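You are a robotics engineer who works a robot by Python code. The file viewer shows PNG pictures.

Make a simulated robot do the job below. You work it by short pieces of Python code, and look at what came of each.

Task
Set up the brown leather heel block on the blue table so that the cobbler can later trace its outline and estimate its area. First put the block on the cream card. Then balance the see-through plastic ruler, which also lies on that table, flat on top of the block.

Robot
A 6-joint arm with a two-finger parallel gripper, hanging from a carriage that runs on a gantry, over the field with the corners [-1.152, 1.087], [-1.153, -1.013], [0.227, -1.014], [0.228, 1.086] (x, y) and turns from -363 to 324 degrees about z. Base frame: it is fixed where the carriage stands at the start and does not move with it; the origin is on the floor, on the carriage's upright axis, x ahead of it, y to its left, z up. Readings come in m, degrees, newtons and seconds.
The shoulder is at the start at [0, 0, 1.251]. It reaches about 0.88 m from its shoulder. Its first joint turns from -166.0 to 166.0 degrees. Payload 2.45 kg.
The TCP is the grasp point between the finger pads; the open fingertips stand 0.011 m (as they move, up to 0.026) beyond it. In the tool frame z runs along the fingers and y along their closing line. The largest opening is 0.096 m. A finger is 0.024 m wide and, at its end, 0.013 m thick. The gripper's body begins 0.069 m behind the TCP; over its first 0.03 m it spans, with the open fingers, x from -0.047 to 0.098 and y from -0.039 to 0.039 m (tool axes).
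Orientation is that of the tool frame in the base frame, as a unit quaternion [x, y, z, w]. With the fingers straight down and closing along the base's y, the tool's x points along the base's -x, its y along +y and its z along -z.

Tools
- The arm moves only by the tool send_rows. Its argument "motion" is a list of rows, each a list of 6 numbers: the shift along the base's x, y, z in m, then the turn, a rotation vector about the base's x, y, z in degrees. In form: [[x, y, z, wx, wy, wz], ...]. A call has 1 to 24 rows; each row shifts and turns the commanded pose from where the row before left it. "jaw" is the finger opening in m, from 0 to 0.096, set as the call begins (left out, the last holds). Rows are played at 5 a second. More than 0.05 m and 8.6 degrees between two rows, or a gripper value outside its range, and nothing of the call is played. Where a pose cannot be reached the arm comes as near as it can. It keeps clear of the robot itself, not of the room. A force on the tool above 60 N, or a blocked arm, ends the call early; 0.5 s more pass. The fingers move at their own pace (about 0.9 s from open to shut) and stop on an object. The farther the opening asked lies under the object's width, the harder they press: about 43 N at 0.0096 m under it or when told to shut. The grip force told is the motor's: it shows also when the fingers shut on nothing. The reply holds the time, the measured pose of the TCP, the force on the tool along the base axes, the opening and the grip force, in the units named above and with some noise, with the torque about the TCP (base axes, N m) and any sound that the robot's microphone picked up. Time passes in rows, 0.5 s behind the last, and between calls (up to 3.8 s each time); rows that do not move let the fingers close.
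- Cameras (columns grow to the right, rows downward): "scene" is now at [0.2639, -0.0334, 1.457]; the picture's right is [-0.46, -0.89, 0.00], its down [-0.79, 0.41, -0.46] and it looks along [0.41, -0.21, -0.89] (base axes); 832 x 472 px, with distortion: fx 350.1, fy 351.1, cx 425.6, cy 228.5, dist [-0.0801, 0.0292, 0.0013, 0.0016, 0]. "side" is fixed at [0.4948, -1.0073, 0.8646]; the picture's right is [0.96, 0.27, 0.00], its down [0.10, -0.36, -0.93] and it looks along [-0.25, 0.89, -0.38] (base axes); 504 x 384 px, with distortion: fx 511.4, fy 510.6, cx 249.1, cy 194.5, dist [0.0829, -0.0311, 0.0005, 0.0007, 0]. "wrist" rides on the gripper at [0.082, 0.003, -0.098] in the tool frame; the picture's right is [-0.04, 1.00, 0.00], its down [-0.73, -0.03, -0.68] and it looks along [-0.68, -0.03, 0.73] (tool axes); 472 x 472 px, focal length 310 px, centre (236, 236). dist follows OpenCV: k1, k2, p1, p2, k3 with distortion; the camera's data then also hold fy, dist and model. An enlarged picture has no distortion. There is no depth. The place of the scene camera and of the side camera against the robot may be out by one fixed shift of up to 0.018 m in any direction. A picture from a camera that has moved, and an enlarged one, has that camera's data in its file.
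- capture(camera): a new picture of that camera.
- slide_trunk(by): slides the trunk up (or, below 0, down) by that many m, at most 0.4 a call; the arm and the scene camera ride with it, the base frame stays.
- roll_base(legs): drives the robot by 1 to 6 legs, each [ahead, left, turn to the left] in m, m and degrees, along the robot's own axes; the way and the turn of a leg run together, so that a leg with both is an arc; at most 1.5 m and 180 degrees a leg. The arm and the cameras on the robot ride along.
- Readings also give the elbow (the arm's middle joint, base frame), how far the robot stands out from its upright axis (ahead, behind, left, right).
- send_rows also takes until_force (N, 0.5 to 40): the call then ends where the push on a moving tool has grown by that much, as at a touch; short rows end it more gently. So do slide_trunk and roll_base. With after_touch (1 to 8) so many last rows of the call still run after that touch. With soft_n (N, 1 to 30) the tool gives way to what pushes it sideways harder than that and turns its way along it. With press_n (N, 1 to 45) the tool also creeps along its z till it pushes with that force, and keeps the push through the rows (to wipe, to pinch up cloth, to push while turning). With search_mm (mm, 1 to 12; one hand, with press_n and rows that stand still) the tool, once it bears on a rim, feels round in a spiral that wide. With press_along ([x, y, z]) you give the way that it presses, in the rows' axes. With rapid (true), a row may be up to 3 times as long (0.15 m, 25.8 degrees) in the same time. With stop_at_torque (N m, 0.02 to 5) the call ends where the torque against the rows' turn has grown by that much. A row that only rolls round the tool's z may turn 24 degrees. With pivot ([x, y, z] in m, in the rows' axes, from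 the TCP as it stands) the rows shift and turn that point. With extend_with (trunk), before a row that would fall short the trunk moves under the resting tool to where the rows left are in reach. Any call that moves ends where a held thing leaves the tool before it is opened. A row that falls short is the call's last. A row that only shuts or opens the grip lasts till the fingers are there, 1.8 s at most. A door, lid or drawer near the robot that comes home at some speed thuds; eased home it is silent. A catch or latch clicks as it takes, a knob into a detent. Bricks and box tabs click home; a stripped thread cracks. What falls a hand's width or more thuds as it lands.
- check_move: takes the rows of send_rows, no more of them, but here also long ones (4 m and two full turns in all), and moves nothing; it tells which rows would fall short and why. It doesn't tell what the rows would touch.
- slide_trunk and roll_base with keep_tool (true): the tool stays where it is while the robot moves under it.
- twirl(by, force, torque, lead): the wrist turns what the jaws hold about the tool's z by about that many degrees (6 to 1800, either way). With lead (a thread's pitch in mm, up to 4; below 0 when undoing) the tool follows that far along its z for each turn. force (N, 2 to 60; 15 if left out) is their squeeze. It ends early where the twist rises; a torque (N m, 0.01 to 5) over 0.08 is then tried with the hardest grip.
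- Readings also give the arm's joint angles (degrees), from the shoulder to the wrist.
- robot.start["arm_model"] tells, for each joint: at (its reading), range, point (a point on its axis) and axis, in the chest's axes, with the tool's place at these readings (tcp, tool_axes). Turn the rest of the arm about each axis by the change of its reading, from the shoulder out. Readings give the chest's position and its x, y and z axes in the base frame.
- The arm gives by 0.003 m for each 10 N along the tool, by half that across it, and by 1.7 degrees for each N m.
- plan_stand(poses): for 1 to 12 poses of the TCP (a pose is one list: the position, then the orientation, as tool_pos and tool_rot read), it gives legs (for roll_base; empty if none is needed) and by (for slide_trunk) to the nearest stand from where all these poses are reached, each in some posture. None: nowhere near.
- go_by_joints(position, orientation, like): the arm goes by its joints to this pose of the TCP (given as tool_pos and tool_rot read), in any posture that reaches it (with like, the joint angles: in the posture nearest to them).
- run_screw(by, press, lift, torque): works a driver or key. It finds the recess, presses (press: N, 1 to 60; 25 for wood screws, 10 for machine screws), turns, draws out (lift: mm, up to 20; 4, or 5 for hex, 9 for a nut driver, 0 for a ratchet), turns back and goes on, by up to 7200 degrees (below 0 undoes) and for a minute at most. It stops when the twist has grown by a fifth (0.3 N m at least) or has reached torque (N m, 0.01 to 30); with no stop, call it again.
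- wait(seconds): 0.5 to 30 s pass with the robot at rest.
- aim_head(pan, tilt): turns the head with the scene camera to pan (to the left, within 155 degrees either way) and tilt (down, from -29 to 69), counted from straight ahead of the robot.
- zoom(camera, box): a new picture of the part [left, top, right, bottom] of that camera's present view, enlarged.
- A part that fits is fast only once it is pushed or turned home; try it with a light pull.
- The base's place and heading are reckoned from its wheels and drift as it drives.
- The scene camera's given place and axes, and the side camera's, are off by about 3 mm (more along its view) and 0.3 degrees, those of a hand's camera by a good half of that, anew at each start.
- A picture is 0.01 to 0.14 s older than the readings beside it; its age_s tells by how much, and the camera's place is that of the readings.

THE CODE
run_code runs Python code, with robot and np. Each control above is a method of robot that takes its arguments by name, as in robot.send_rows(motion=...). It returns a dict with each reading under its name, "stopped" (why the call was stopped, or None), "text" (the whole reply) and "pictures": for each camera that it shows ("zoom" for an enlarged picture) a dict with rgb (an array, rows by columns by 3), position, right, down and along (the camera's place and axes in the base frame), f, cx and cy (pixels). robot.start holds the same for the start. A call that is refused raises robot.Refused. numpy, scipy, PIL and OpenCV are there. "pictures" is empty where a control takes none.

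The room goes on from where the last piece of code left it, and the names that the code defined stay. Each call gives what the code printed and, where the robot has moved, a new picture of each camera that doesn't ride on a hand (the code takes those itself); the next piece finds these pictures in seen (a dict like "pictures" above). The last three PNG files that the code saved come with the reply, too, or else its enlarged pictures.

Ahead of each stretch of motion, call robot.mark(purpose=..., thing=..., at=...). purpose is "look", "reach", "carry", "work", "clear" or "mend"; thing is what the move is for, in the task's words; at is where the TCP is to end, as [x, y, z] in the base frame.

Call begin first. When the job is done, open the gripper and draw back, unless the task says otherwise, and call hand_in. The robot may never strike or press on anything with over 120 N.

Request:
begin()

```text
The code runs in /workdir/runs/start0.
clock: 0.0
tool_pos: [0.0825, -0.3876, 0.6814]
tool_rot: [0.0, 1.0, 0.0, 0.0]
ft_force: [0.2, 0.0, 0.0]
wrist_torque: [0.01, 0.0, 0.01]
opening: 0.096
finger_force: 0.0
joint angles: [78.0, 8.8, 0.0, 87.3, 0.0, -96.1, -78.0]
elbow: [0.0175, -0.0883, 0.9044]
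trunk travel left (down, up): [-0.205, 0.397]
robot x, y, heading: [0.0006, 0.0012, 0.2]
stands out: [0.319, 0.094, 0.098, 0.457]
chest position: [0.0003, -0.0008, 1.2506]
chest axes: [[1.0, 0.0, 0.0], [0.0, 1.0, 0.0], [0.0, 0.0, 1.0]]
head pan, tilt: [-27.6, 62.4]
at 0 s; pictures: scene, side
```

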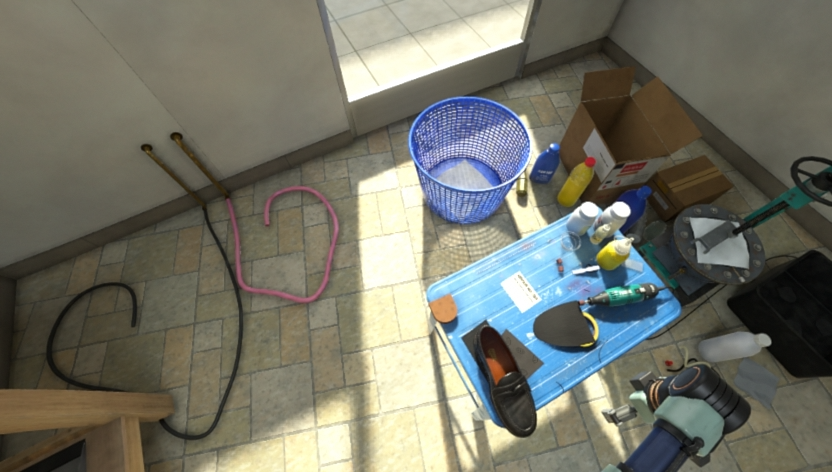

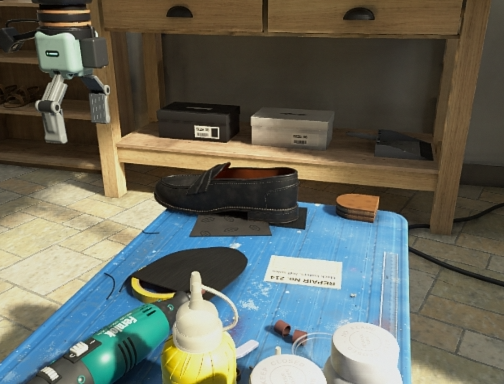

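```python
print(robot.start.keys())
print(robot.start['arm_model'])
from PIL import Image
def save(p,n):
    Image.fromarray(np.asarray(p['rgb']).astype(np.uint8)).save(n)
z1=robot.zoom(camera='scene',box=[410,190,700,450])
z2=robot.zoom(camera='side',box=[250,170,450,370])
z3=robot.zoom(camera='scene',box=[415,220,575,340])
for z in (z1,z2,z3):
    p=z['pictures']['zoom'];print({k:v for k,v in p.items() if k!='rgb'},p['rgb'].shape)
for k,p in robot.start['pictures'].items(): print(k,{k:v for k,v in p.items() if k!='rgb'})
```

```text
dict_keys(['stopped', 'text', 'clock', 'tool_pos', 'tool_rot', 'ft_force', 'wrist_torque', 'opening', 'finger_force', 'joint angles', 'elbow', 'trunk travel left (down, up)', 'robot x, y, heading', 'stands out', 'chest position', 'chest axes', 'head pan, tilt', 'pictures', 'arm_model'])
{'at': [77.96, 8.75, 0.0, 87.33, 0.0, -96.08, -77.96], 'range': [[-164.0, 164.0], [-66.0, 124.0], [0.0, 0.0], [2.0, 147.0], [-164.0, 164.0], [-115.0, 55.0], [-172.0, 172.0]], 'point': [[0.0, 0.0, 0.1009], [0.0, 0.0, 0.0], [0.0034, -0.0158, -0.1049], [0.0188, -0.0879, -0.3443], [0.0397, -0.1863, -0.3703], [0.0826, -0.3873, -0.3484], [0.0826, -0.3873, -0.4184]], 'axis': [[0.0, 0.0, -1.0], [-0.978, -0.2086, 0.0], [0.0, 0.0, 0.0], [-0.978, -0.2086, 0.0], [0.2075, -0.9725, 0.1059], [-0.978, -0.2086, 0.0001], [0.0, -0.0001, -1.0]], 'slides': [False, False, False, False, False, False, False], 'tcp': [0.0826, -0.3873, -0.57], 'tool_axes': [[-1.0, 0.0, 0.0], [0.0, 1.0, -0.0001], [0.0, -0.0001, -1.0]]}
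{'position': array([ 0.2639, -0.0334,  1.457 ]), 'right': array([-0.4628, -0.8865,  0.    ]), 'down': array([-0.7859,  0.4103, -0.4627]), 'along': array([ 0.4102, -0.2141, -0.8865]), 'f': 609.8, 'cx': 179.4, 'cy': 70.0, 'age_s': 0.051} (474, 832, 3)
{'position': array([ 0.4948, -1.0073,  0.8646]), 'right': array([0.9632, 0.2688, 0.    ]), 'down': array([ 0.1016, -0.3641, -0.9258]), 'along': array([-0.2489,  0.8917, -0.378 ]), 'f': 985.8, 'cx': 59.9, 'cy': 47.2, 'age_s': 0.025} (383, 504, 3)
{'position': array([ 0.2639, -0.0334,  1.457 ]), 'right': array([-0.4628, -0.8865,  0.    ]), 'down': array([-0.7859,  0.4103, -0.4627]), 'along': array([ 0.4102, -0.2141, -0.8865]), 'f': 1361.0, 'cx': 141.3, 'cy': 33.7, 'age_s': 0.051} (474, 832, 3)
scene {'position': array([ 0.2639, -0.0334,  1.457 ]), 'right': array([-0.4628, -0.8865,  0.    ]), 'down': array([-0.7859,  0.4103, -0.4627]), 'along': array([ 0.4102, -0.2141, -0.8865]), 'f': 350.1, 'cx': 425.6, 'cy': 228.5, 'fy': 351.1, 'dist': array([-0.0801,  0.0292,  0.0013,  0.0016,  0.    ]), 'model': 'radial', 'age_s': 0.051}
wrist {'position': array([ 0.0013, -0.383 ,  0.7795]), 'right': array([0.0402, 0.9992, 0.001 ]), 'down': array([ 0.7334, -0.0302,  0.679 ]), 'along': array([ 0.6785, -0.0265, -0.7341]), 'f': 309.8, 'cx': 236.0, 'cy': 236.0, 'age_s': 0.041}
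side {'position': array([ 0.4948, -1.0073,  0.8646]), 'right': array([0.9632, 0.2688, 0.    ]), 'down': array([ 0.1016, -0.3641, -0.9258]), 'along': array([-0.2489,  0.8917, -0.378 ]), 'f': 511.4, 'cx': 249.1, 'cy': 194.5, 'fy': 510.6, 'dist': array([ 0.0829, -0.0311,  0.0005,  0.0007,  0.    ]), 'model': 'radial', 'age_s': 0.025}
at 0 s; pictures: 002_zoom.png, 003_zoom.png, 004_zoom.png
```

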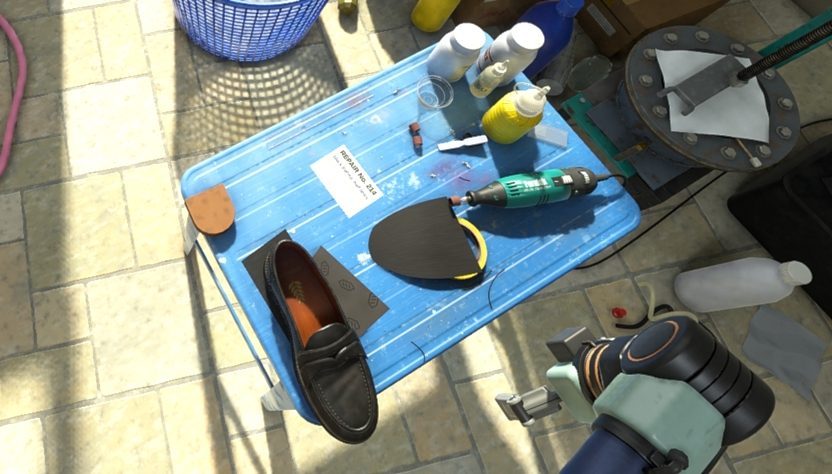

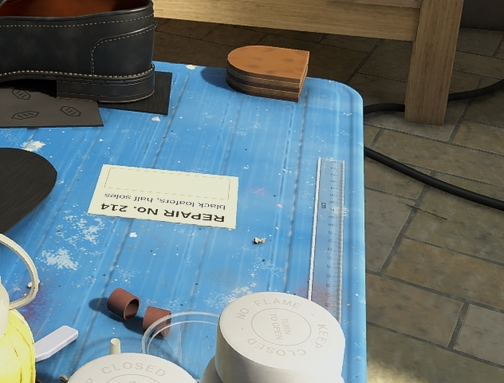

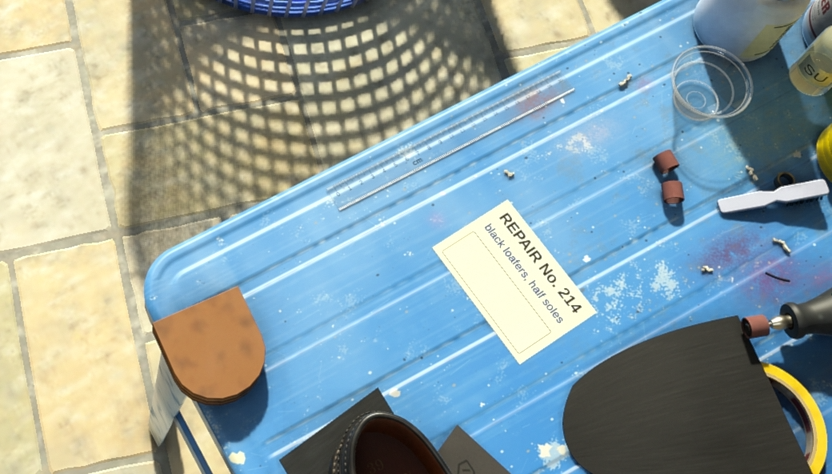

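```python
Z={}
def zoom(name,cam,box,scale=1):
    p=robot.zoom(camera=cam,box=box)['pictures']['zoom']; Z[name]=p
    im=Image.fromarray(np.asarray(p['rgb']).astype(np.uint8))
    if scale!=1: im=im.resize((int(im.width*scale),int(im.height*scale)),Image.BICUBIC)
    im.save(name+'.png')
    print(name,{k:v for k,v in p.items() if k in('f','cx','cy')},p['rgb'].shape)
    return p
Z['s1']=z1['pictures']['zoom'];Z['d1']=z2['pictures']['zoom'];Z['s2']=z3['pictures']['zoom']
zoom('sb','scene',[415,280,485,330])
zoom('db','side',[320,178,400,238],2)
zoom('dr','side',[345,240,455,350],2)
```

```text
sb {'f': 3284.4, 'cx': 185.7, 'cy': -482.7} (474, 832, 3)
db {'f': 3260.8, 'cx': -451.1, 'cy': 105.4} (383, 504, 3)
dr {'f': 1793.7, 'cx': -270.7, 'cy': -157.7} (383, 504, 3)
at 0 s; pictures: sb.png, db.png, dr.png
```

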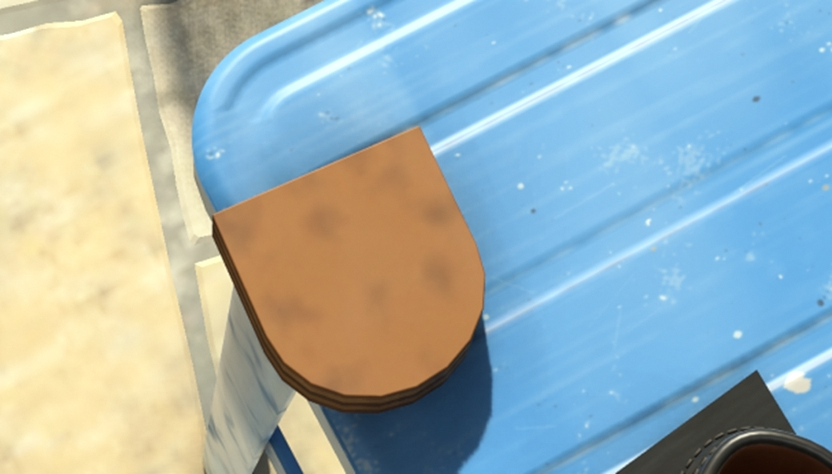

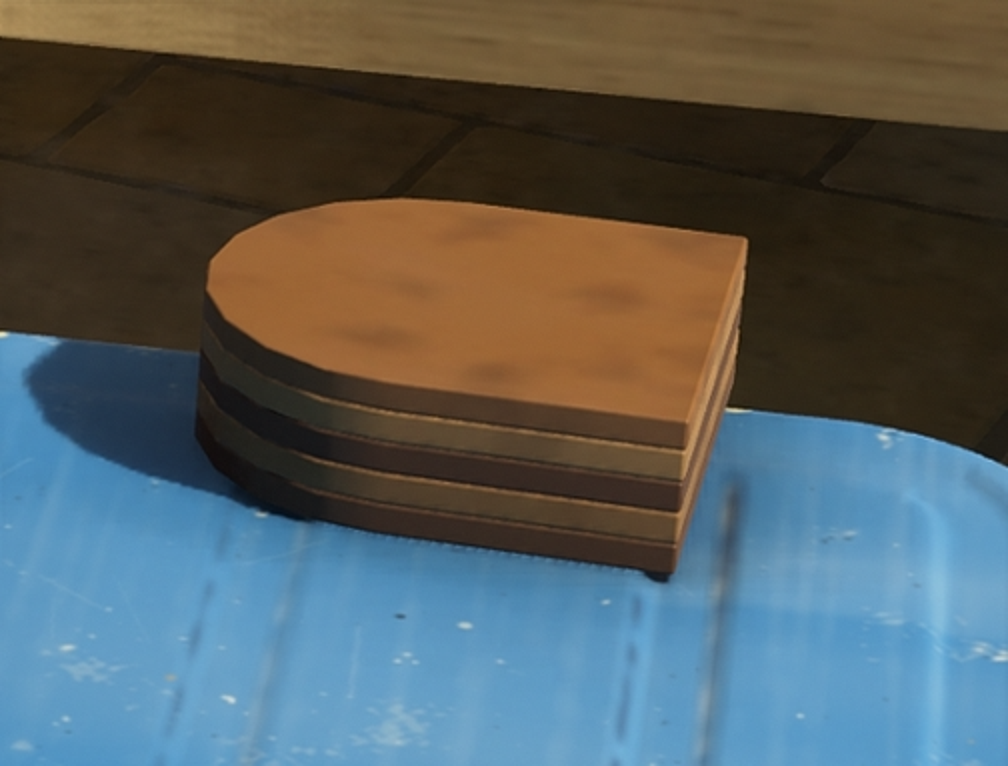

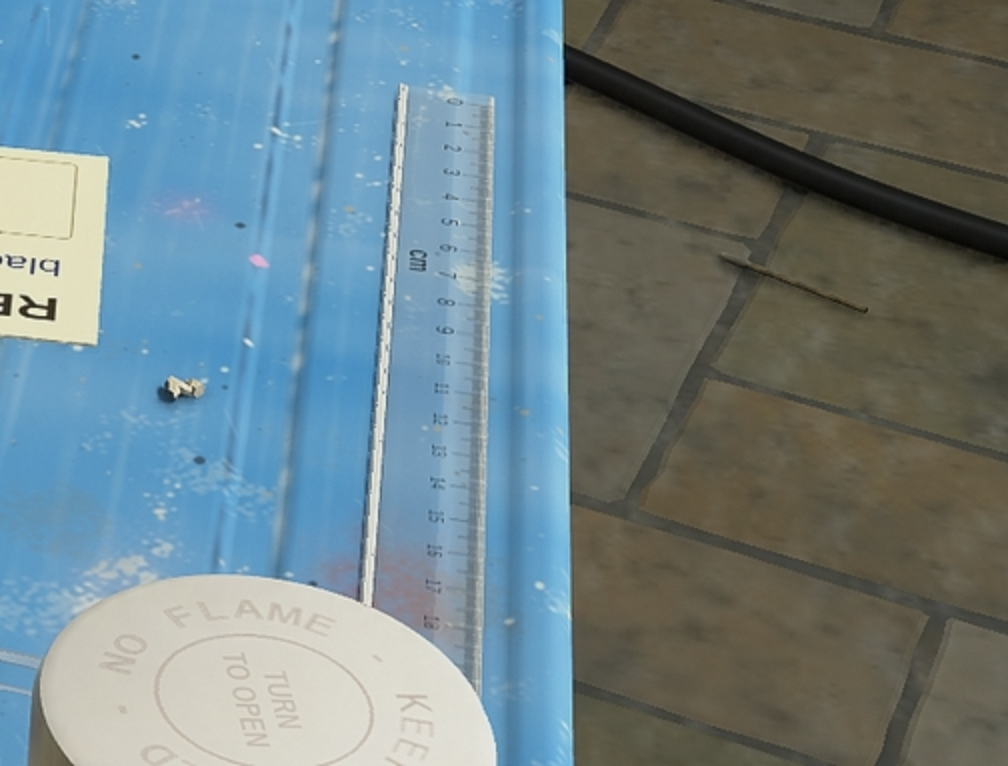

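```python
zoom('sr','scene',[460,230,550,285])
zoom('dc','side',[255,240,355,305],2)
w=robot.capture(camera='wrist')['pictures']['wrist'];save(w,'w0.png')
```

```text
sr {'f': 2993.4, 'cx': -268.3, 'cy': -12.8} (474, 832, 3)
dc {'f': 2589.5, 'cx': -29.9, 'cy': -202.4} (383, 504, 3)
at 0 s; pictures: sr.png, dc.png, w0.png
```

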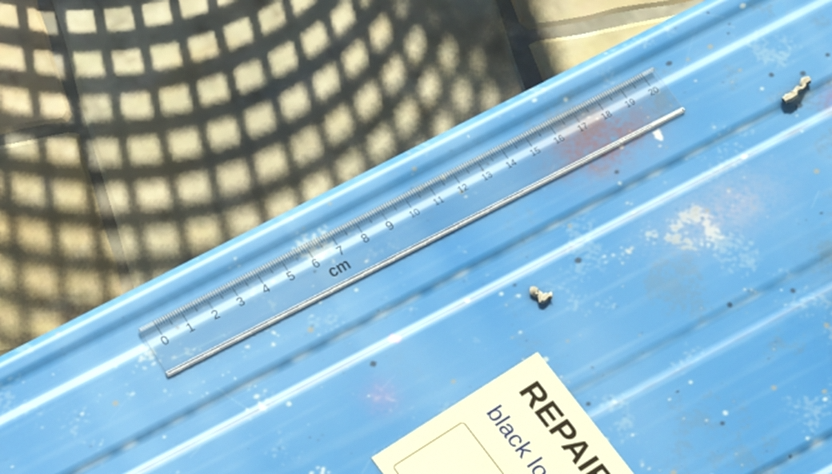

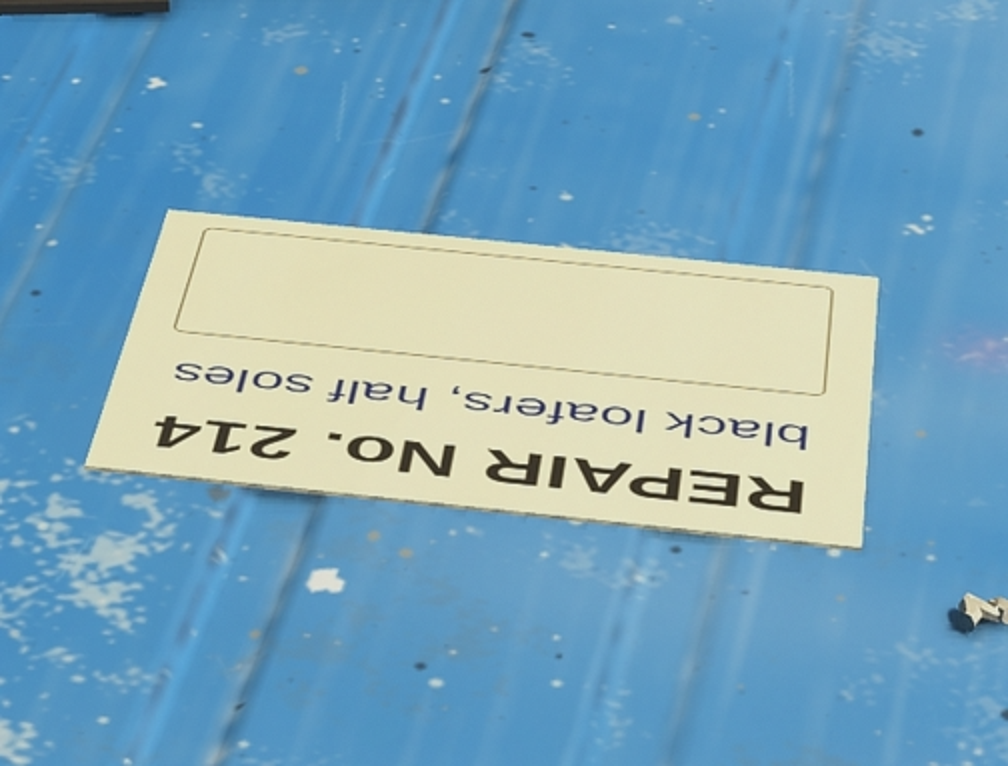

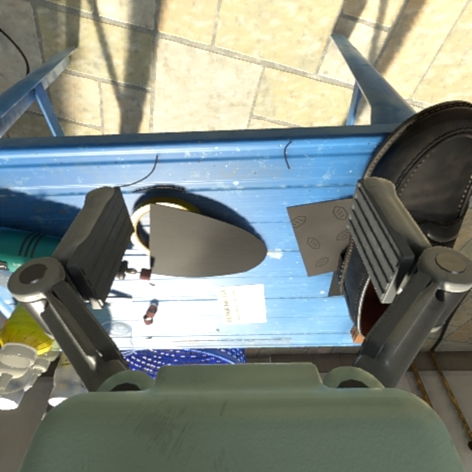

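```python
def ray(p,u,v):
    d=p['along']+p['right']*(u-p['cx'])/p['f']+p['down']*(v-p['cy'])/p.get('fy',p['f'])
    return np.array(p['position'],float),d/np.linalg.norm(d)
def tri(*rs):
    A=np.zeros((3,3));b=np.zeros(3)
    for o,d in rs:
        M=np.eye(3)-np.outer(d,d);A+=M;b+=M@o
    x=np.linalg.solve(A,b)
    return x,[round(float(np.linalg.norm(np.cross(x-o,d))),4) for o,d in rs]
def onz(r,z):
    o,d=r;return o+d*(z-o[2])/d[2]
def proj(p,x):
    d=np.array(x)-p['position'];a=d@p['along']
    return np.array([p['cx']+p['f']*(d@p['right'])/a,p['cy']+p.get('fy',p['f'])*(d@p['down'])/a])
np.set_printoptions(precision=4,suppress=True)
print('card')
for a,b in [((508,200),(862,547)),((433,247),(878,277)),((521,363),(168,210)),((597,313),(85,466))]:
    print(tri(ray(Z['s2'],*a),ray(Z['dc'],b[0]/2,b[1]/2)))
print('block')
for a,b in [((419,127),(686,422)),((214,215),(748,238))]:
    print(tri(ray(Z['sb'],*a),ray(Z['db'],b[0]/2,b[1]/2)))
print('ruler')
for a,b in [((167,376),(403,86)),((139,331),(494,98))]:
    print(tri(ray(Z['sr'],*a),ray(Z['dr'],b[0]/2,b[1]/2)))
zoom('wc','wrist',[195,265,285,355],2)
zoom('sc','scene',[485,265,565,315])
zoom('wr','wrist',[120,260,280,420],2)
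```

```text
card
(array([ 0.4556, -0.4389,  0.5074]), [0.0009, 0.0009])
(array([ 0.4505, -0.3698,  0.5074]), [0.0006, 0.0006])
(array([ 0.3514, -0.3776,  0.5073]), [0.001, 0.001])
(array([ 0.3562, -0.4461,  0.507 ]), [0.0014, 0.0014])
block
(array([ 0.4854, -0.2255,  0.5272]), [0.0002, 0.0002])
(array([ 0.4902, -0.1605,  0.527 ]), [0.0004, 0.0004])
ruler
(array([ 0.5061, -0.324 ,  0.5074]), [0.0006, 0.0006])
(array([ 0.5243, -0.3241,  0.5073]), [0.0006, 0.0006])
wc {'f': 1624.6, 'cx': 215.0, 'cy': -152.1} (472, 472, 3)
sc {'f': 3250.6, 'cx': -516.7, 'cy': -338.6} (474, 832, 3)
wr {'f': 913.8, 'cx': 342.2, 'cy': -70.8} (472, 472, 3)
at 0 s; pictures: wc.png, sc.png, wr.png
```

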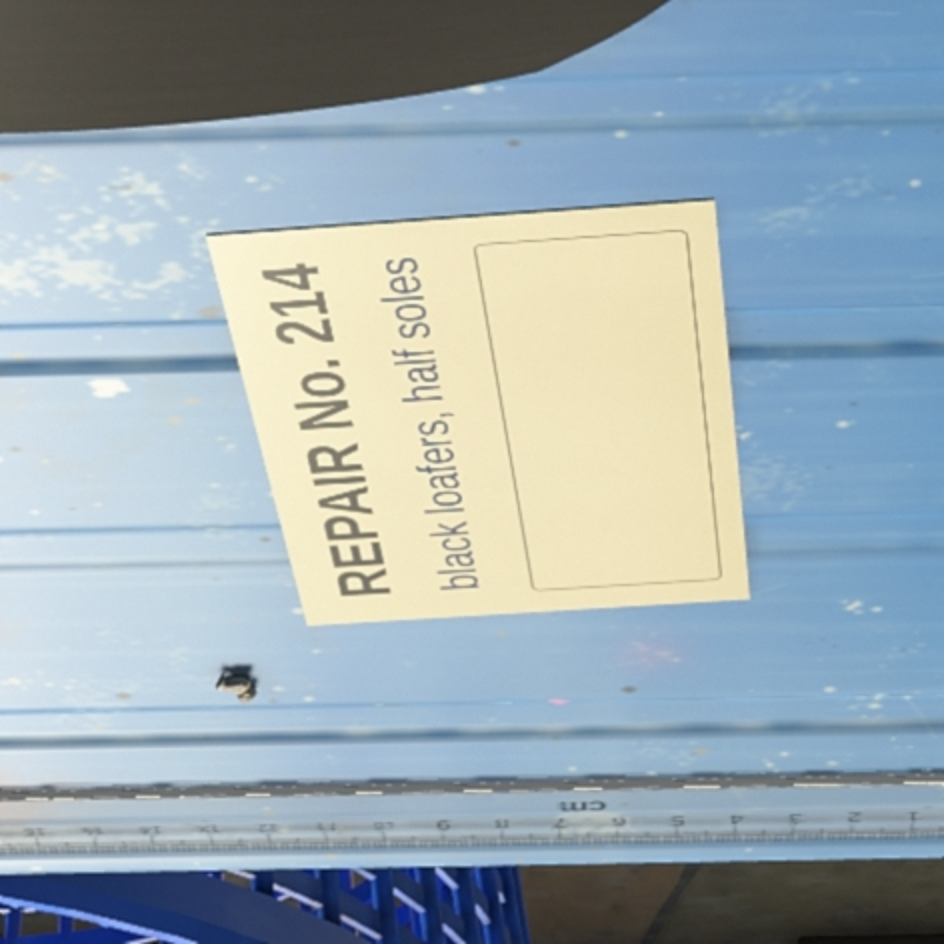

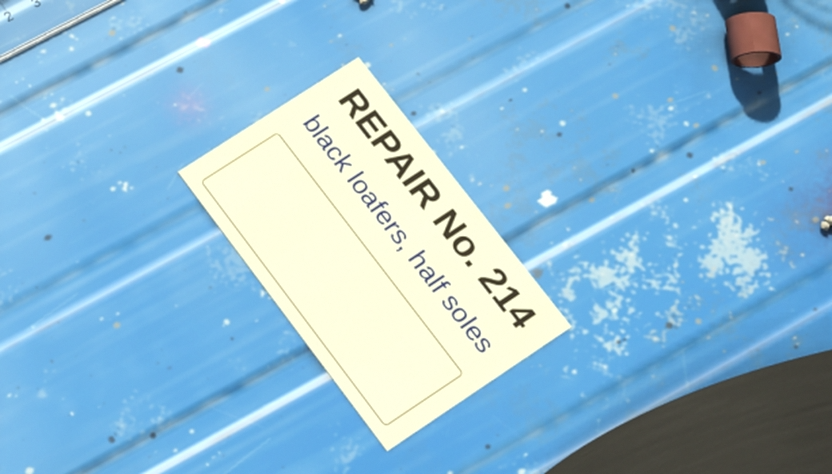

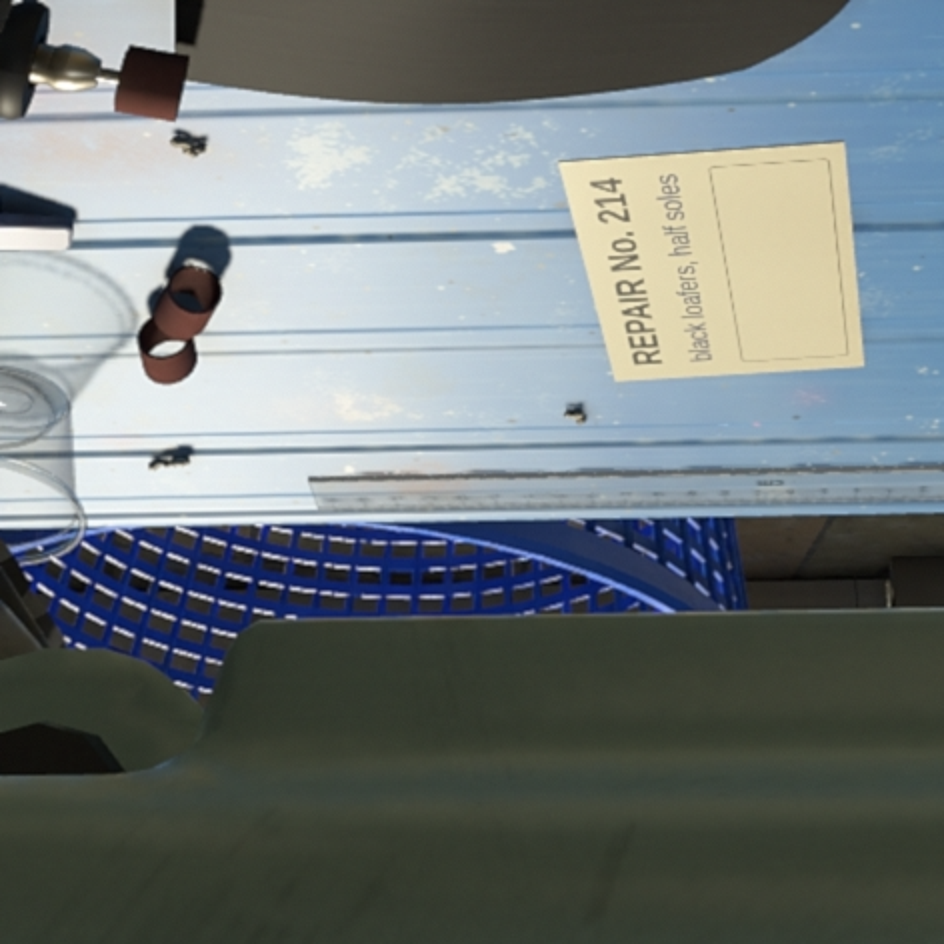

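```python
cs=[(359,57),(178,172),(388,451),(572,325)]
cd=[(862,547),(878,277),(168,210),(85,466)]
cw=[(308,626),(750,599),(715,200),(207,236)]
C=[]
for a,b,c in zip(cs,cd,cw):
    x,e=tri(ray(Z['sc'],*a),ray(Z['dc'],b[0]/2,b[1]/2));C.append(x)
    r=ray(Z['wc'],c[0]/2,c[1]/2)
    print(x,e,'wrist',onz(r,x[2]),onz(r,x[2]-0.01), 'perp',(r[0]+r[1]*((x-r[0])@r[1]))-x)
C=np.array(C)
print([np.linalg.norm(C[i]-C[(i+1)%4]) for i in range(4)])
for z in (0.49,0.5,0.507,0.515):
    W=np.array([onz(ray(Z['wc'],c[0]/2,c[1]/2),z) for c in cw])
    print(z,[round(np.linalg.norm(W[i]-W[(i+1)%4]),4) for i in range(4)],W.mean(0)-C.mean(0))
zoom('df','side',[20,70,130,155],2)
zoom('sf','scene',[590,360,680,435],1.5)
```

```text
[ 0.4558 -0.4392  0.5076] [0.0007, 0.0007] wrist [ 0.4482 -0.4196  0.5076] [ 0.4646 -0.421   0.4976] perp [-0.0009  0.019  -0.0041]
[ 0.4505 -0.3692  0.507 ] [0.0006, 0.0006] wrist [ 0.4442 -0.3513  0.507 ] [ 0.4604 -0.3501  0.497 ] perp [-0.0027  0.0182 -0.0023]
[ 0.3511 -0.3767  0.5068] [0.0011, 0.0011] wrist [ 0.3465 -0.3585  0.5068] [ 0.3592 -0.3576  0.4968] perp [-0.0026  0.0183 -0.0016]
[ 0.3567 -0.4467  0.5075] [0.0011, 0.0011] wrist [ 0.3506 -0.4268  0.5075] [ 0.3634 -0.4284  0.4975] perp [-0.0008  0.0192 -0.0041]
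[np.float64(0.07016780617695843), np.float64(0.09972240555642581), np.float64(0.07024084147369783), np.float64(0.09946130975106632)]
0.49 [np.float64(0.0729), np.float64(0.1044), np.float64(0.0728), np.float64(0.1043)] [ 0.0189  0.0185 -0.0172]
0.5 [np.float64(0.0704), np.float64(0.1008), np.float64(0.0703), np.float64(0.1007)] [ 0.0044  0.0187 -0.0072]
0.507 [np.float64(0.0686), np.float64(0.0983), np.float64(0.0686), np.float64(0.0982)] [-0.0058  0.0188 -0.0002]
0.515 [np.float64(0.0666), np.float64(0.0954), np.float64(0.0665), np.float64(0.0953)] [-0.0175  0.019   0.0078]
df {'f': 2313.6, 'cx': 1030.1, 'cy': 559.3} (383, 504, 3)
sf {'f': 2040.8, 'cx': -849.9, 'cy': -781.8} (474, 832, 3)
at 0 s; pictures: df.png, sf.png
```

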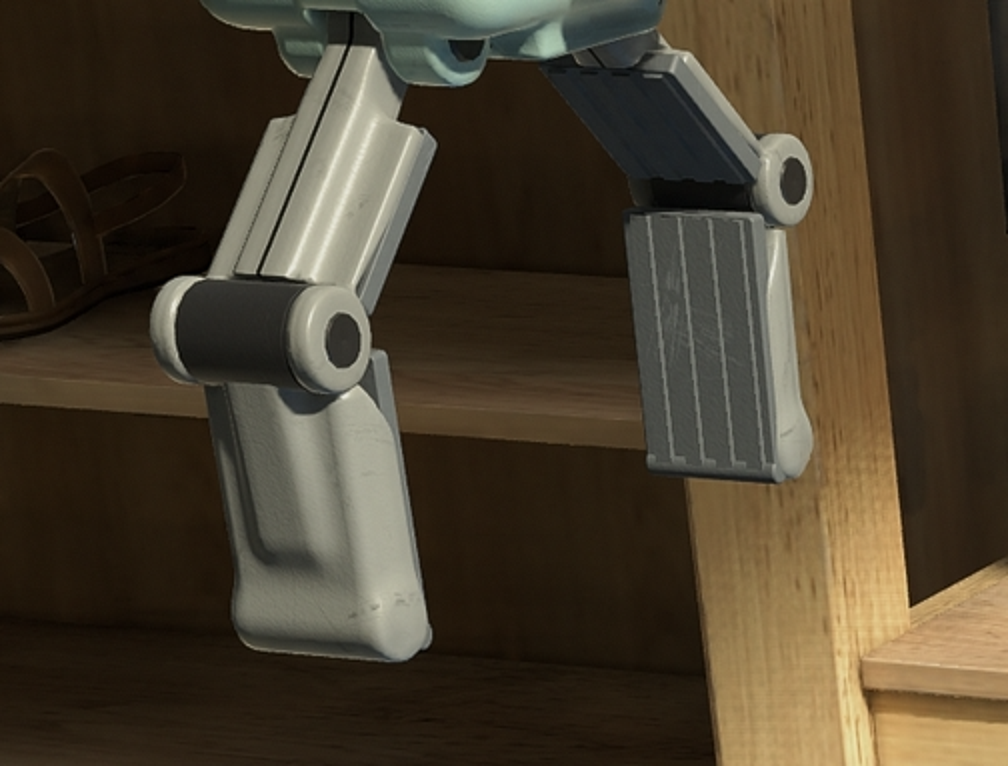

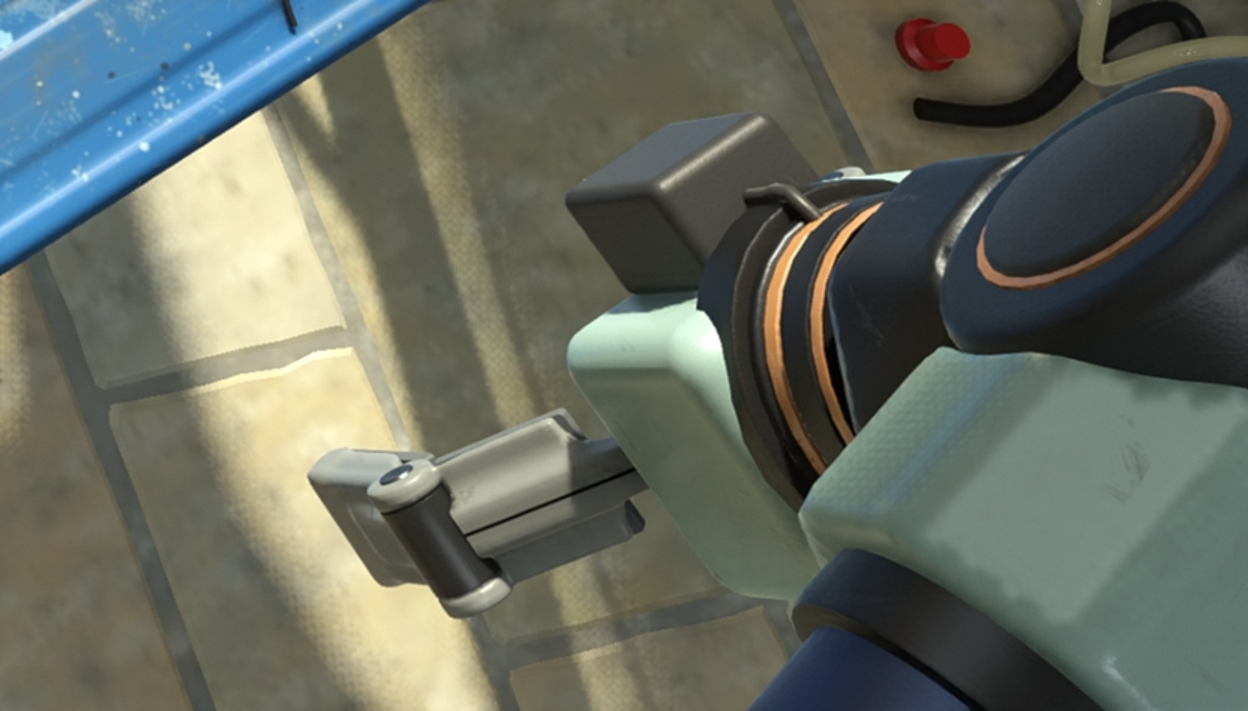

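```python
T=np.array([0.0825,-0.3876,0.6814])
for pt,px in [(T+[0,0.048,-0.011],(713,478)),(T+[0.011,-0.048,-0.011],(430,645))]:
    r=ray(Z['df'],px[0]/2,px[1]/2)
    print(proj(Z['df'],pt)*2, pt-(r[0]+r[1]*((pt-r[0])@r[1])), r[1])
# knuckle pin face on +y finger (+x side)
print(tri(ray(Z['df'],793/2,180/2),ray(Z['sf'],397/1.5,474/1.5)))
S=np.array([0.002,0.017,-0.005])
print(proj(Z['df'],T+[0,0.048,-0.011]-S)*2,proj(Z['df'],T+[0.011,-0.048,-0.011]-S)*2)
out=[(214,215),(419,127),(476,240),(485,275),(484,308),(469,342),(445,369),(411,390),(372,397),(336,394),(304,380),(279,358),(265,330)]
B=np.array([onz(ray(Z['sb'],*p),0.5271) for p in out])+S
print(B)
print('bottom corner', onz(ray(Z['db'],674/2,573/2),0.5065)+S)
R=np.array([onz(ray(Z['sr'],*p),0.508) for p in [(138,331),(167,378),(686,113),(653,68)]])+S
print(R, R.mean(0)); print(C+S,(C+S).mean(0))
print(robot.plan_stand(poses=[[0.455,-0.178,0.52,0,1,0,0],[0.405,-0.39,0.52,0,1,0,0],[0.52,-0.41,0.52,0.7071,0.7071,0,0],[0.52,-0.41,0.52,-0.7071,0.7071,0,0]]))
```

```text
[754.67   487.5244] [ 0.0058  0.0031 -0.002 ] [-0.5172  0.8222 -0.2378]
[482.7972 650.257 ] [ 0.0061  0.0039 -0.0014] [-0.562   0.7832 -0.2659]
(array([ 0.0942, -0.3409,  0.7231]), [0.002, 0.002])
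[686.2258 482.0087] [398.5302 648.0512]
[[ 0.4918 -0.1435  0.5221]
 [ 0.4872 -0.2085  0.5221]
 [ 0.4507 -0.2066  0.5221]
 [ 0.4407 -0.2039  0.5221]
 [ 0.4327 -0.1989  0.5221]
 [ 0.4263 -0.1903  0.5221]
 [ 0.4228 -0.1806  0.5221]
 [ 0.4222 -0.1692  0.5221]
 [ 0.4255 -0.1586  0.5221]
 [ 0.4309 -0.15    0.5221]
 [ 0.4385 -0.1439  0.5221]
 [ 0.4472 -0.1406  0.5221]
 [ 0.4559 -0.1409  0.5221]]
bottom corner [ 0.4881 -0.2094  0.5015]
[[ 0.5256 -0.3066  0.503 ]
 [ 0.5067 -0.3065  0.503 ]
 [ 0.5064 -0.5187  0.503 ]
 [ 0.5262 -0.5187  0.503 ]] [ 0.5162 -0.4126  0.503 ]
[[ 0.4578 -0.4222  0.5026]
 [ 0.4525 -0.3522  0.502 ]
 [ 0.3531 -0.3597  0.5018]
 [ 0.3587 -0.4297  0.5025]] [ 0.4055 -0.3909  0.5022]
{'stopped': None, 'text': 'legs: [[0.2244, -0.1499, 0.0]]\nby: -0.2', 'legs': [[0.2244, -0.1499, 0.0]], 'by': -0.2, 'pictures': {}}
at 0 s; pictures: scene, side
```

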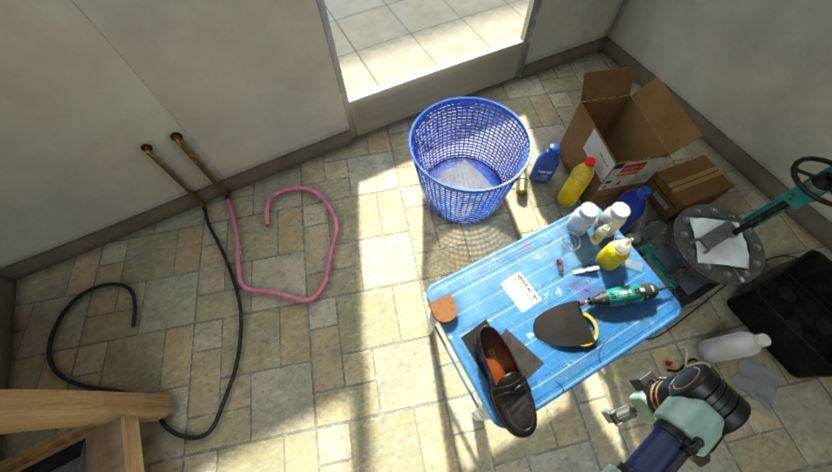

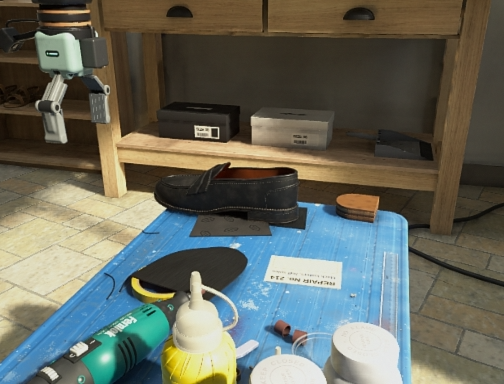

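```python
import cv2
from scipy.spatial.transform import Rotation as Rot
def rayd(p,u,v):
    K=np.array([[p['f'],0,p['cx']],[0,p.get('fy',p['f']),p['cy']],[0,0,1]])
    n=cv2.undistortPoints(np.array([[[u,v]]],float),K,np.array(p.get('dist',np.zeros(5)),float))[0,0]
    d=p['along']+p['right']*n[0]+p['down']*n[1]
    return np.array(p['position'],float),d/np.linalg.norm(d)
sd=robot.start['pictures']['side']
S=np.array([0.001,0.015,-0.005])
for n,a,b in [('shoe heel top',(281,241),(297,171)),('yellow tip',(548,89),(195,272)),('white can',(469,37),(365,343)),('shoe tongue',(328,328),(228,163))]:
    x,e=tri(ray(Z['s1'],*a),rayd(sd,*b));print(n,x+S,e)
for n,a in [('sleeve',(415,130)),('cup',(432,97)),('sole edge',(420,204)),('shoe side',(318,262))]:
    print(n,onz(ray(Z['s1'],*a),0.512)+S)
for D in (np.array([0.22,-0.17,0]),np.array([0.22,-0.2,0])):
    P=[T,np.array([0.46,-0.177,0.525])-D,np.array([0.41,-0.39,0.525])-D,np.array([0.516,-0.414,0.524])-D]
    yw=[0,-4,4,90]
    rows=[list(P[i+1]-P[i])+[0,0,yw[i+1]-yw[i]] for i in range(3)]
    print(robot.check_move(motion=rows)['text'])
```

```text
shoe heel top [ 0.3616 -0.2288  0.5852] [0.0005, 0.0005]
yellow tip [ 0.3606 -0.671   0.6535] [0.0019, 0.0019]
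white can [ 0.4937 -0.6621  0.6084] [0.0006, 0.0006]
shoe tongue [ 0.2405 -0.2225  0.5861] [0.0038, 0.0038]
sleeve [ 0.4211 -0.5418  0.507 ]
cup [ 0.4563 -0.6052  0.507 ]
sole edge [ 0.3174 -0.4714  0.507 ]
shoe side [ 0.3176 -0.2806  0.507 ]
every row is in reach
every row is in reach
at 0 s; pictures: scene, side
```

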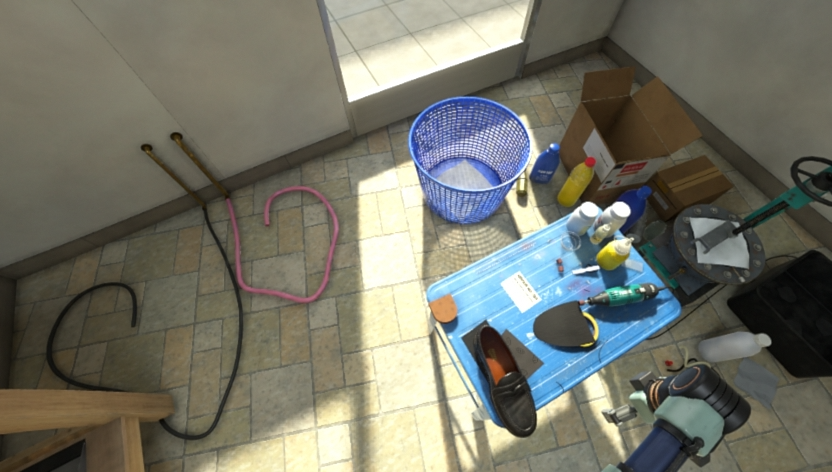

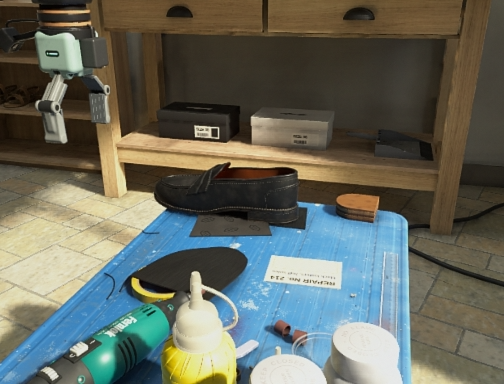

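```python
last=robot.start
def show(r):
    global last; last=r
    R_=Rot.from_quat(r['tool_rot'])*Rot.from_quat([0,1,0,0]).inv()
    print('t',r['clock'],'pos',np.array(r['tool_pos']),'rot',np.degrees(R_.as_rotvec()).round(2),'F',r['ft_force'],'M',r['wrist_torque'],'open',r['opening'],'grip',r['finger_force'],'stop',r['stopped'])
    return r
def Ryaw(y): return Rot.from_euler('z',y,degrees=True)*Rot.from_quat([0,1,0,0])
def path_rows(ctrl,yaw,n,rot_span=(0,1),start=None):
    """Bezier from the present pose through ctrl, eased in and out."""
    from math import comb
    s0=start or last
    P=np.array([s0['tool_pos']]+[list(c) for c in ctrl],float);k=len(P)-1
    u=np.linspace(0,1,400)
    X=sum(comb(k,i)*(u**i*(1-u)**(k-i))[:,None]*P[i] for i in range(k+1))
    L=np.r_[0,np.cumsum(np.linalg.norm(np.diff(X,axis=0),axis=1))]
    t=np.linspace(0,1,n+1);s=t*t*(3-2*t)
    Y=np.stack([np.interp(s*L[-1],L,X[:,j]) for j in range(3)],1)
    if yaw is None: rv=np.zeros(3)
    else: rv=np.degrees((Ryaw(yaw)*Rot.from_quat(s0['tool_rot']).inv()).as_rotvec())
    q=np.clip((t-rot_span[0])/(rot_span[1]-rot_span[0]),0,1);q=q*q*(3-2*q)
    rows=np.hstack([np.diff(Y,axis=0),np.diff(q)[:,None]*rv])
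    assert np.linalg.norm(rows[:,:3],axis=1).max()<0.05 and np.linalg.norm(rows[:,3:],axis=1).max()<8.6,(np.linalg.norm(rows[:,:3],axis=1).max(),np.linalg.norm(rows[:,3:],axis=1).max())
    return rows.tolist()
def cap(name,cam='wrist',scale=2):
    r=robot.capture(camera=cam);p=r['pictures'][cam];Z[name]=p
    im=Image.fromarray(np.asarray(p['rgb']).astype(np.uint8));im.resize((im.width*scale,im.height*scale),Image.BICUBIC).save(name+'.png');return p
robot.mark(purpose='reach',thing='brown leather heel block',at=[0.464,-0.177,0.525])
r=show(robot.roll_base(legs=[[0.22,-0.165,0]]));print(r['text'])
if r['stopped'] is None:
    rows=path_rows([[0.42,-0.28,0.69],[0.464,-0.177,0.68],[0.464,-0.177,0.585]],-4,16,(0,0.8))
    print(robot.check_move(motion=rows)['text'])
    r=show(robot.send_rows(motion=rows));print(r['text'])
    cap('w1')
```

```text
t 2.2 pos [ 0.3051 -0.5473  0.6814] rot [0.   0.11 0.34] F [-0.4, 0.0, 0.5] M [0.01, -0.04, 0.01] open 0.096 grip 0.2 stop None
clock: 2.2
tool_pos: [0.3051, -0.5473, 0.6814]
tool_rot: [-0.003, 1.0, 0.0, -0.001]
ft_force: [-0.4, 0.0, 0.5]
wrist_torque: [0.01, -0.04, 0.01]
opening: 0.096
finger_force: 0.2
joint angles: [78.0, 8.7, 0.0, 87.3, 0.0, -96.1, -78.0]
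elbow: [0.2358, -0.2482, 0.9097]
trunk travel left (down, up): [-0.205, 0.397]
robot x, y, heading: [0.2145, -0.16, 0.4]
stands out: [0.319, 0.094, 0.098, 0.457]
chest position: [0.22, -0.1598, 1.2512]
chest axes: [[1.0, 0.0044, 0.0001], [-0.0044, 1.0, -0.0001], [-0.0001, 0.0001, 1.0]]
head pan, tilt: [-27.6, 62.4]
every row is in reach
t 5.7 pos [ 0.4636 -0.1774  0.586 ] rot [ 0.11  0.11 -4.01] F [0.8, -0.4, -1.1] M [-0.01, -0.04, -0.02] open 0.096 grip 0.0 stop None
clock: 5.7
tool_pos: [0.4636, -0.1774, 0.586]
tool_rot: [0.035, 0.999, 0.001, -0.001]
ft_force: [0.8, -0.4, -1.1]
wrist_torque: [-0.01, -0.04, -0.02]
opening: 0.096
finger_force: 0.0
joint angles: [4.2, -13.7, 0.0, 93.2, 0.1, -79.5, 0.0]
elbow: [0.1697, -0.1563, 0.8983]
joints allow a turn about the tool's z of: [170.0, -170.0]
trunk travel left (down, up): [-0.205, 0.397]
robot x, y, heading: [0.2149, -0.1604, 0.4]
stands out: [0.319, 0.108, 0.098, 0.133]
chest position: [0.2204, -0.1601, 1.2512]
chest axes: [[1.0, 0.0044, 0.0], [-0.0044, 1.0, 0.0], [0.0, 0.0, 1.0]]
head pan, tilt: [-27.6, 62.4]
at 6 s; pictures: scene, side, w1.png
```

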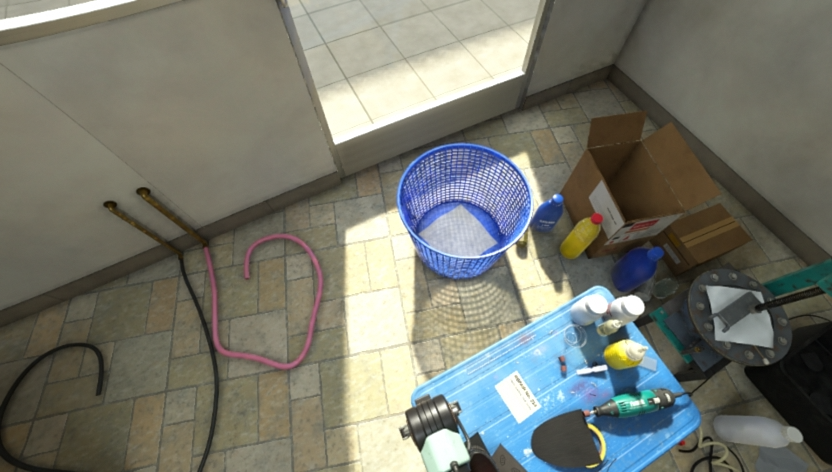

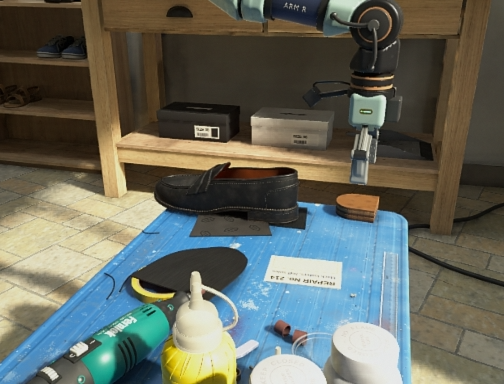

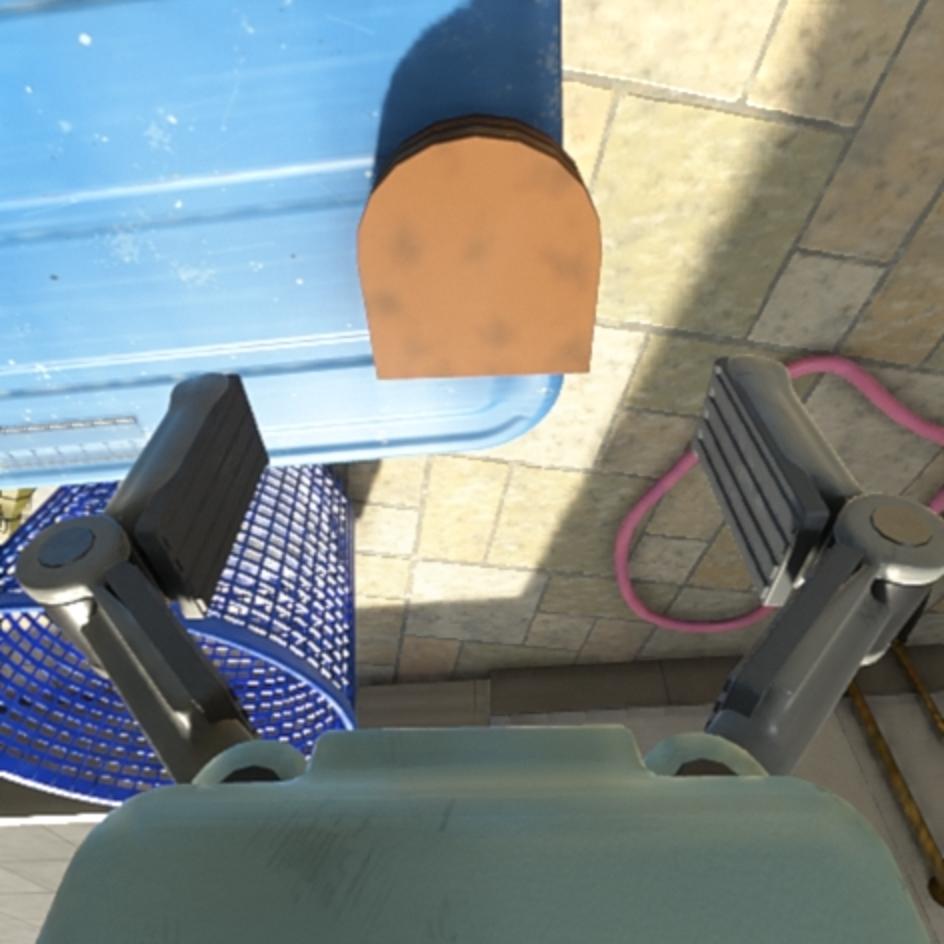

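```python
p=Z['w1'];print({k:v for k,v in p.items() if k!='rgb'})
pts=[(378,379),(588,372),(602,228),(357,240),(473,136)]
for z in (0.516,0.519,0.522,0.525,0.528):
    W=np.array([onz(ray(p,u/2,v/2),z) for u,v in pts])
    d=W[1]-W[0]
    print(z,'w',np.linalg.norm(d).round(4),np.linalg.norm(W[2]-W[3]).round(4),'ang',np.degrees(np.arctan2(-d[0],d[1])).round(2),'mid',(W[0]+W[1])/2,(W[2]+W[3])/2,W[4])
zoom('wb','wrist',[165,50,315,200],2)
zoom('dg','side',[290,70,420,230],2)
```

```text
{'position': array([ 0.3822, -0.1672,  0.6839]), 'right': array([0.1091, 0.994 , 0.0025]), 'down': array([ 0.7296, -0.0819,  0.679 ]), 'along': array([ 0.6751, -0.0722, -0.7342]), 'f': 309.8, 'cx': 236.0, 'cy': 236.0, 'age_s': 0.036}
0.516 w 0.0678 0.0668 ang -4.09 mid [ 0.4948 -0.1757  0.516 ] [ 0.449  -0.1722  0.516 ] [ 0.4248 -0.1712  0.516 ]
0.519 w 0.0666 0.0656 ang -4.09 mid [ 0.4928 -0.1755  0.519 ] [ 0.4478 -0.1722  0.519 ] [ 0.424  -0.1711  0.519 ]
0.522 w 0.0654 0.0644 ang -4.09 mid [ 0.4908 -0.1754  0.522 ] [ 0.4467 -0.1721  0.522 ] [ 0.4233 -0.171   0.522 ]
0.525 w 0.0641 0.0632 ang -4.09 mid [ 0.4888 -0.1752  0.525 ] [ 0.4455 -0.172   0.525 ] [ 0.4225 -0.171   0.525 ]
0.528 w 0.0629 0.062 ang -4.09 mid [ 0.4868 -0.1751  0.528 ] [ 0.4443 -0.1719  0.528 ] [ 0.4217 -0.1709  0.528 ]
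wb {'f': 974.7, 'cx': 223.4, 'cy': 585.3} (472, 472, 3)
dg {'f': 1227.0, 'cx': 0.1, 'cy': 297.5} (383, 504, 3)
at 6 s; pictures: wb.png, dg.png
```

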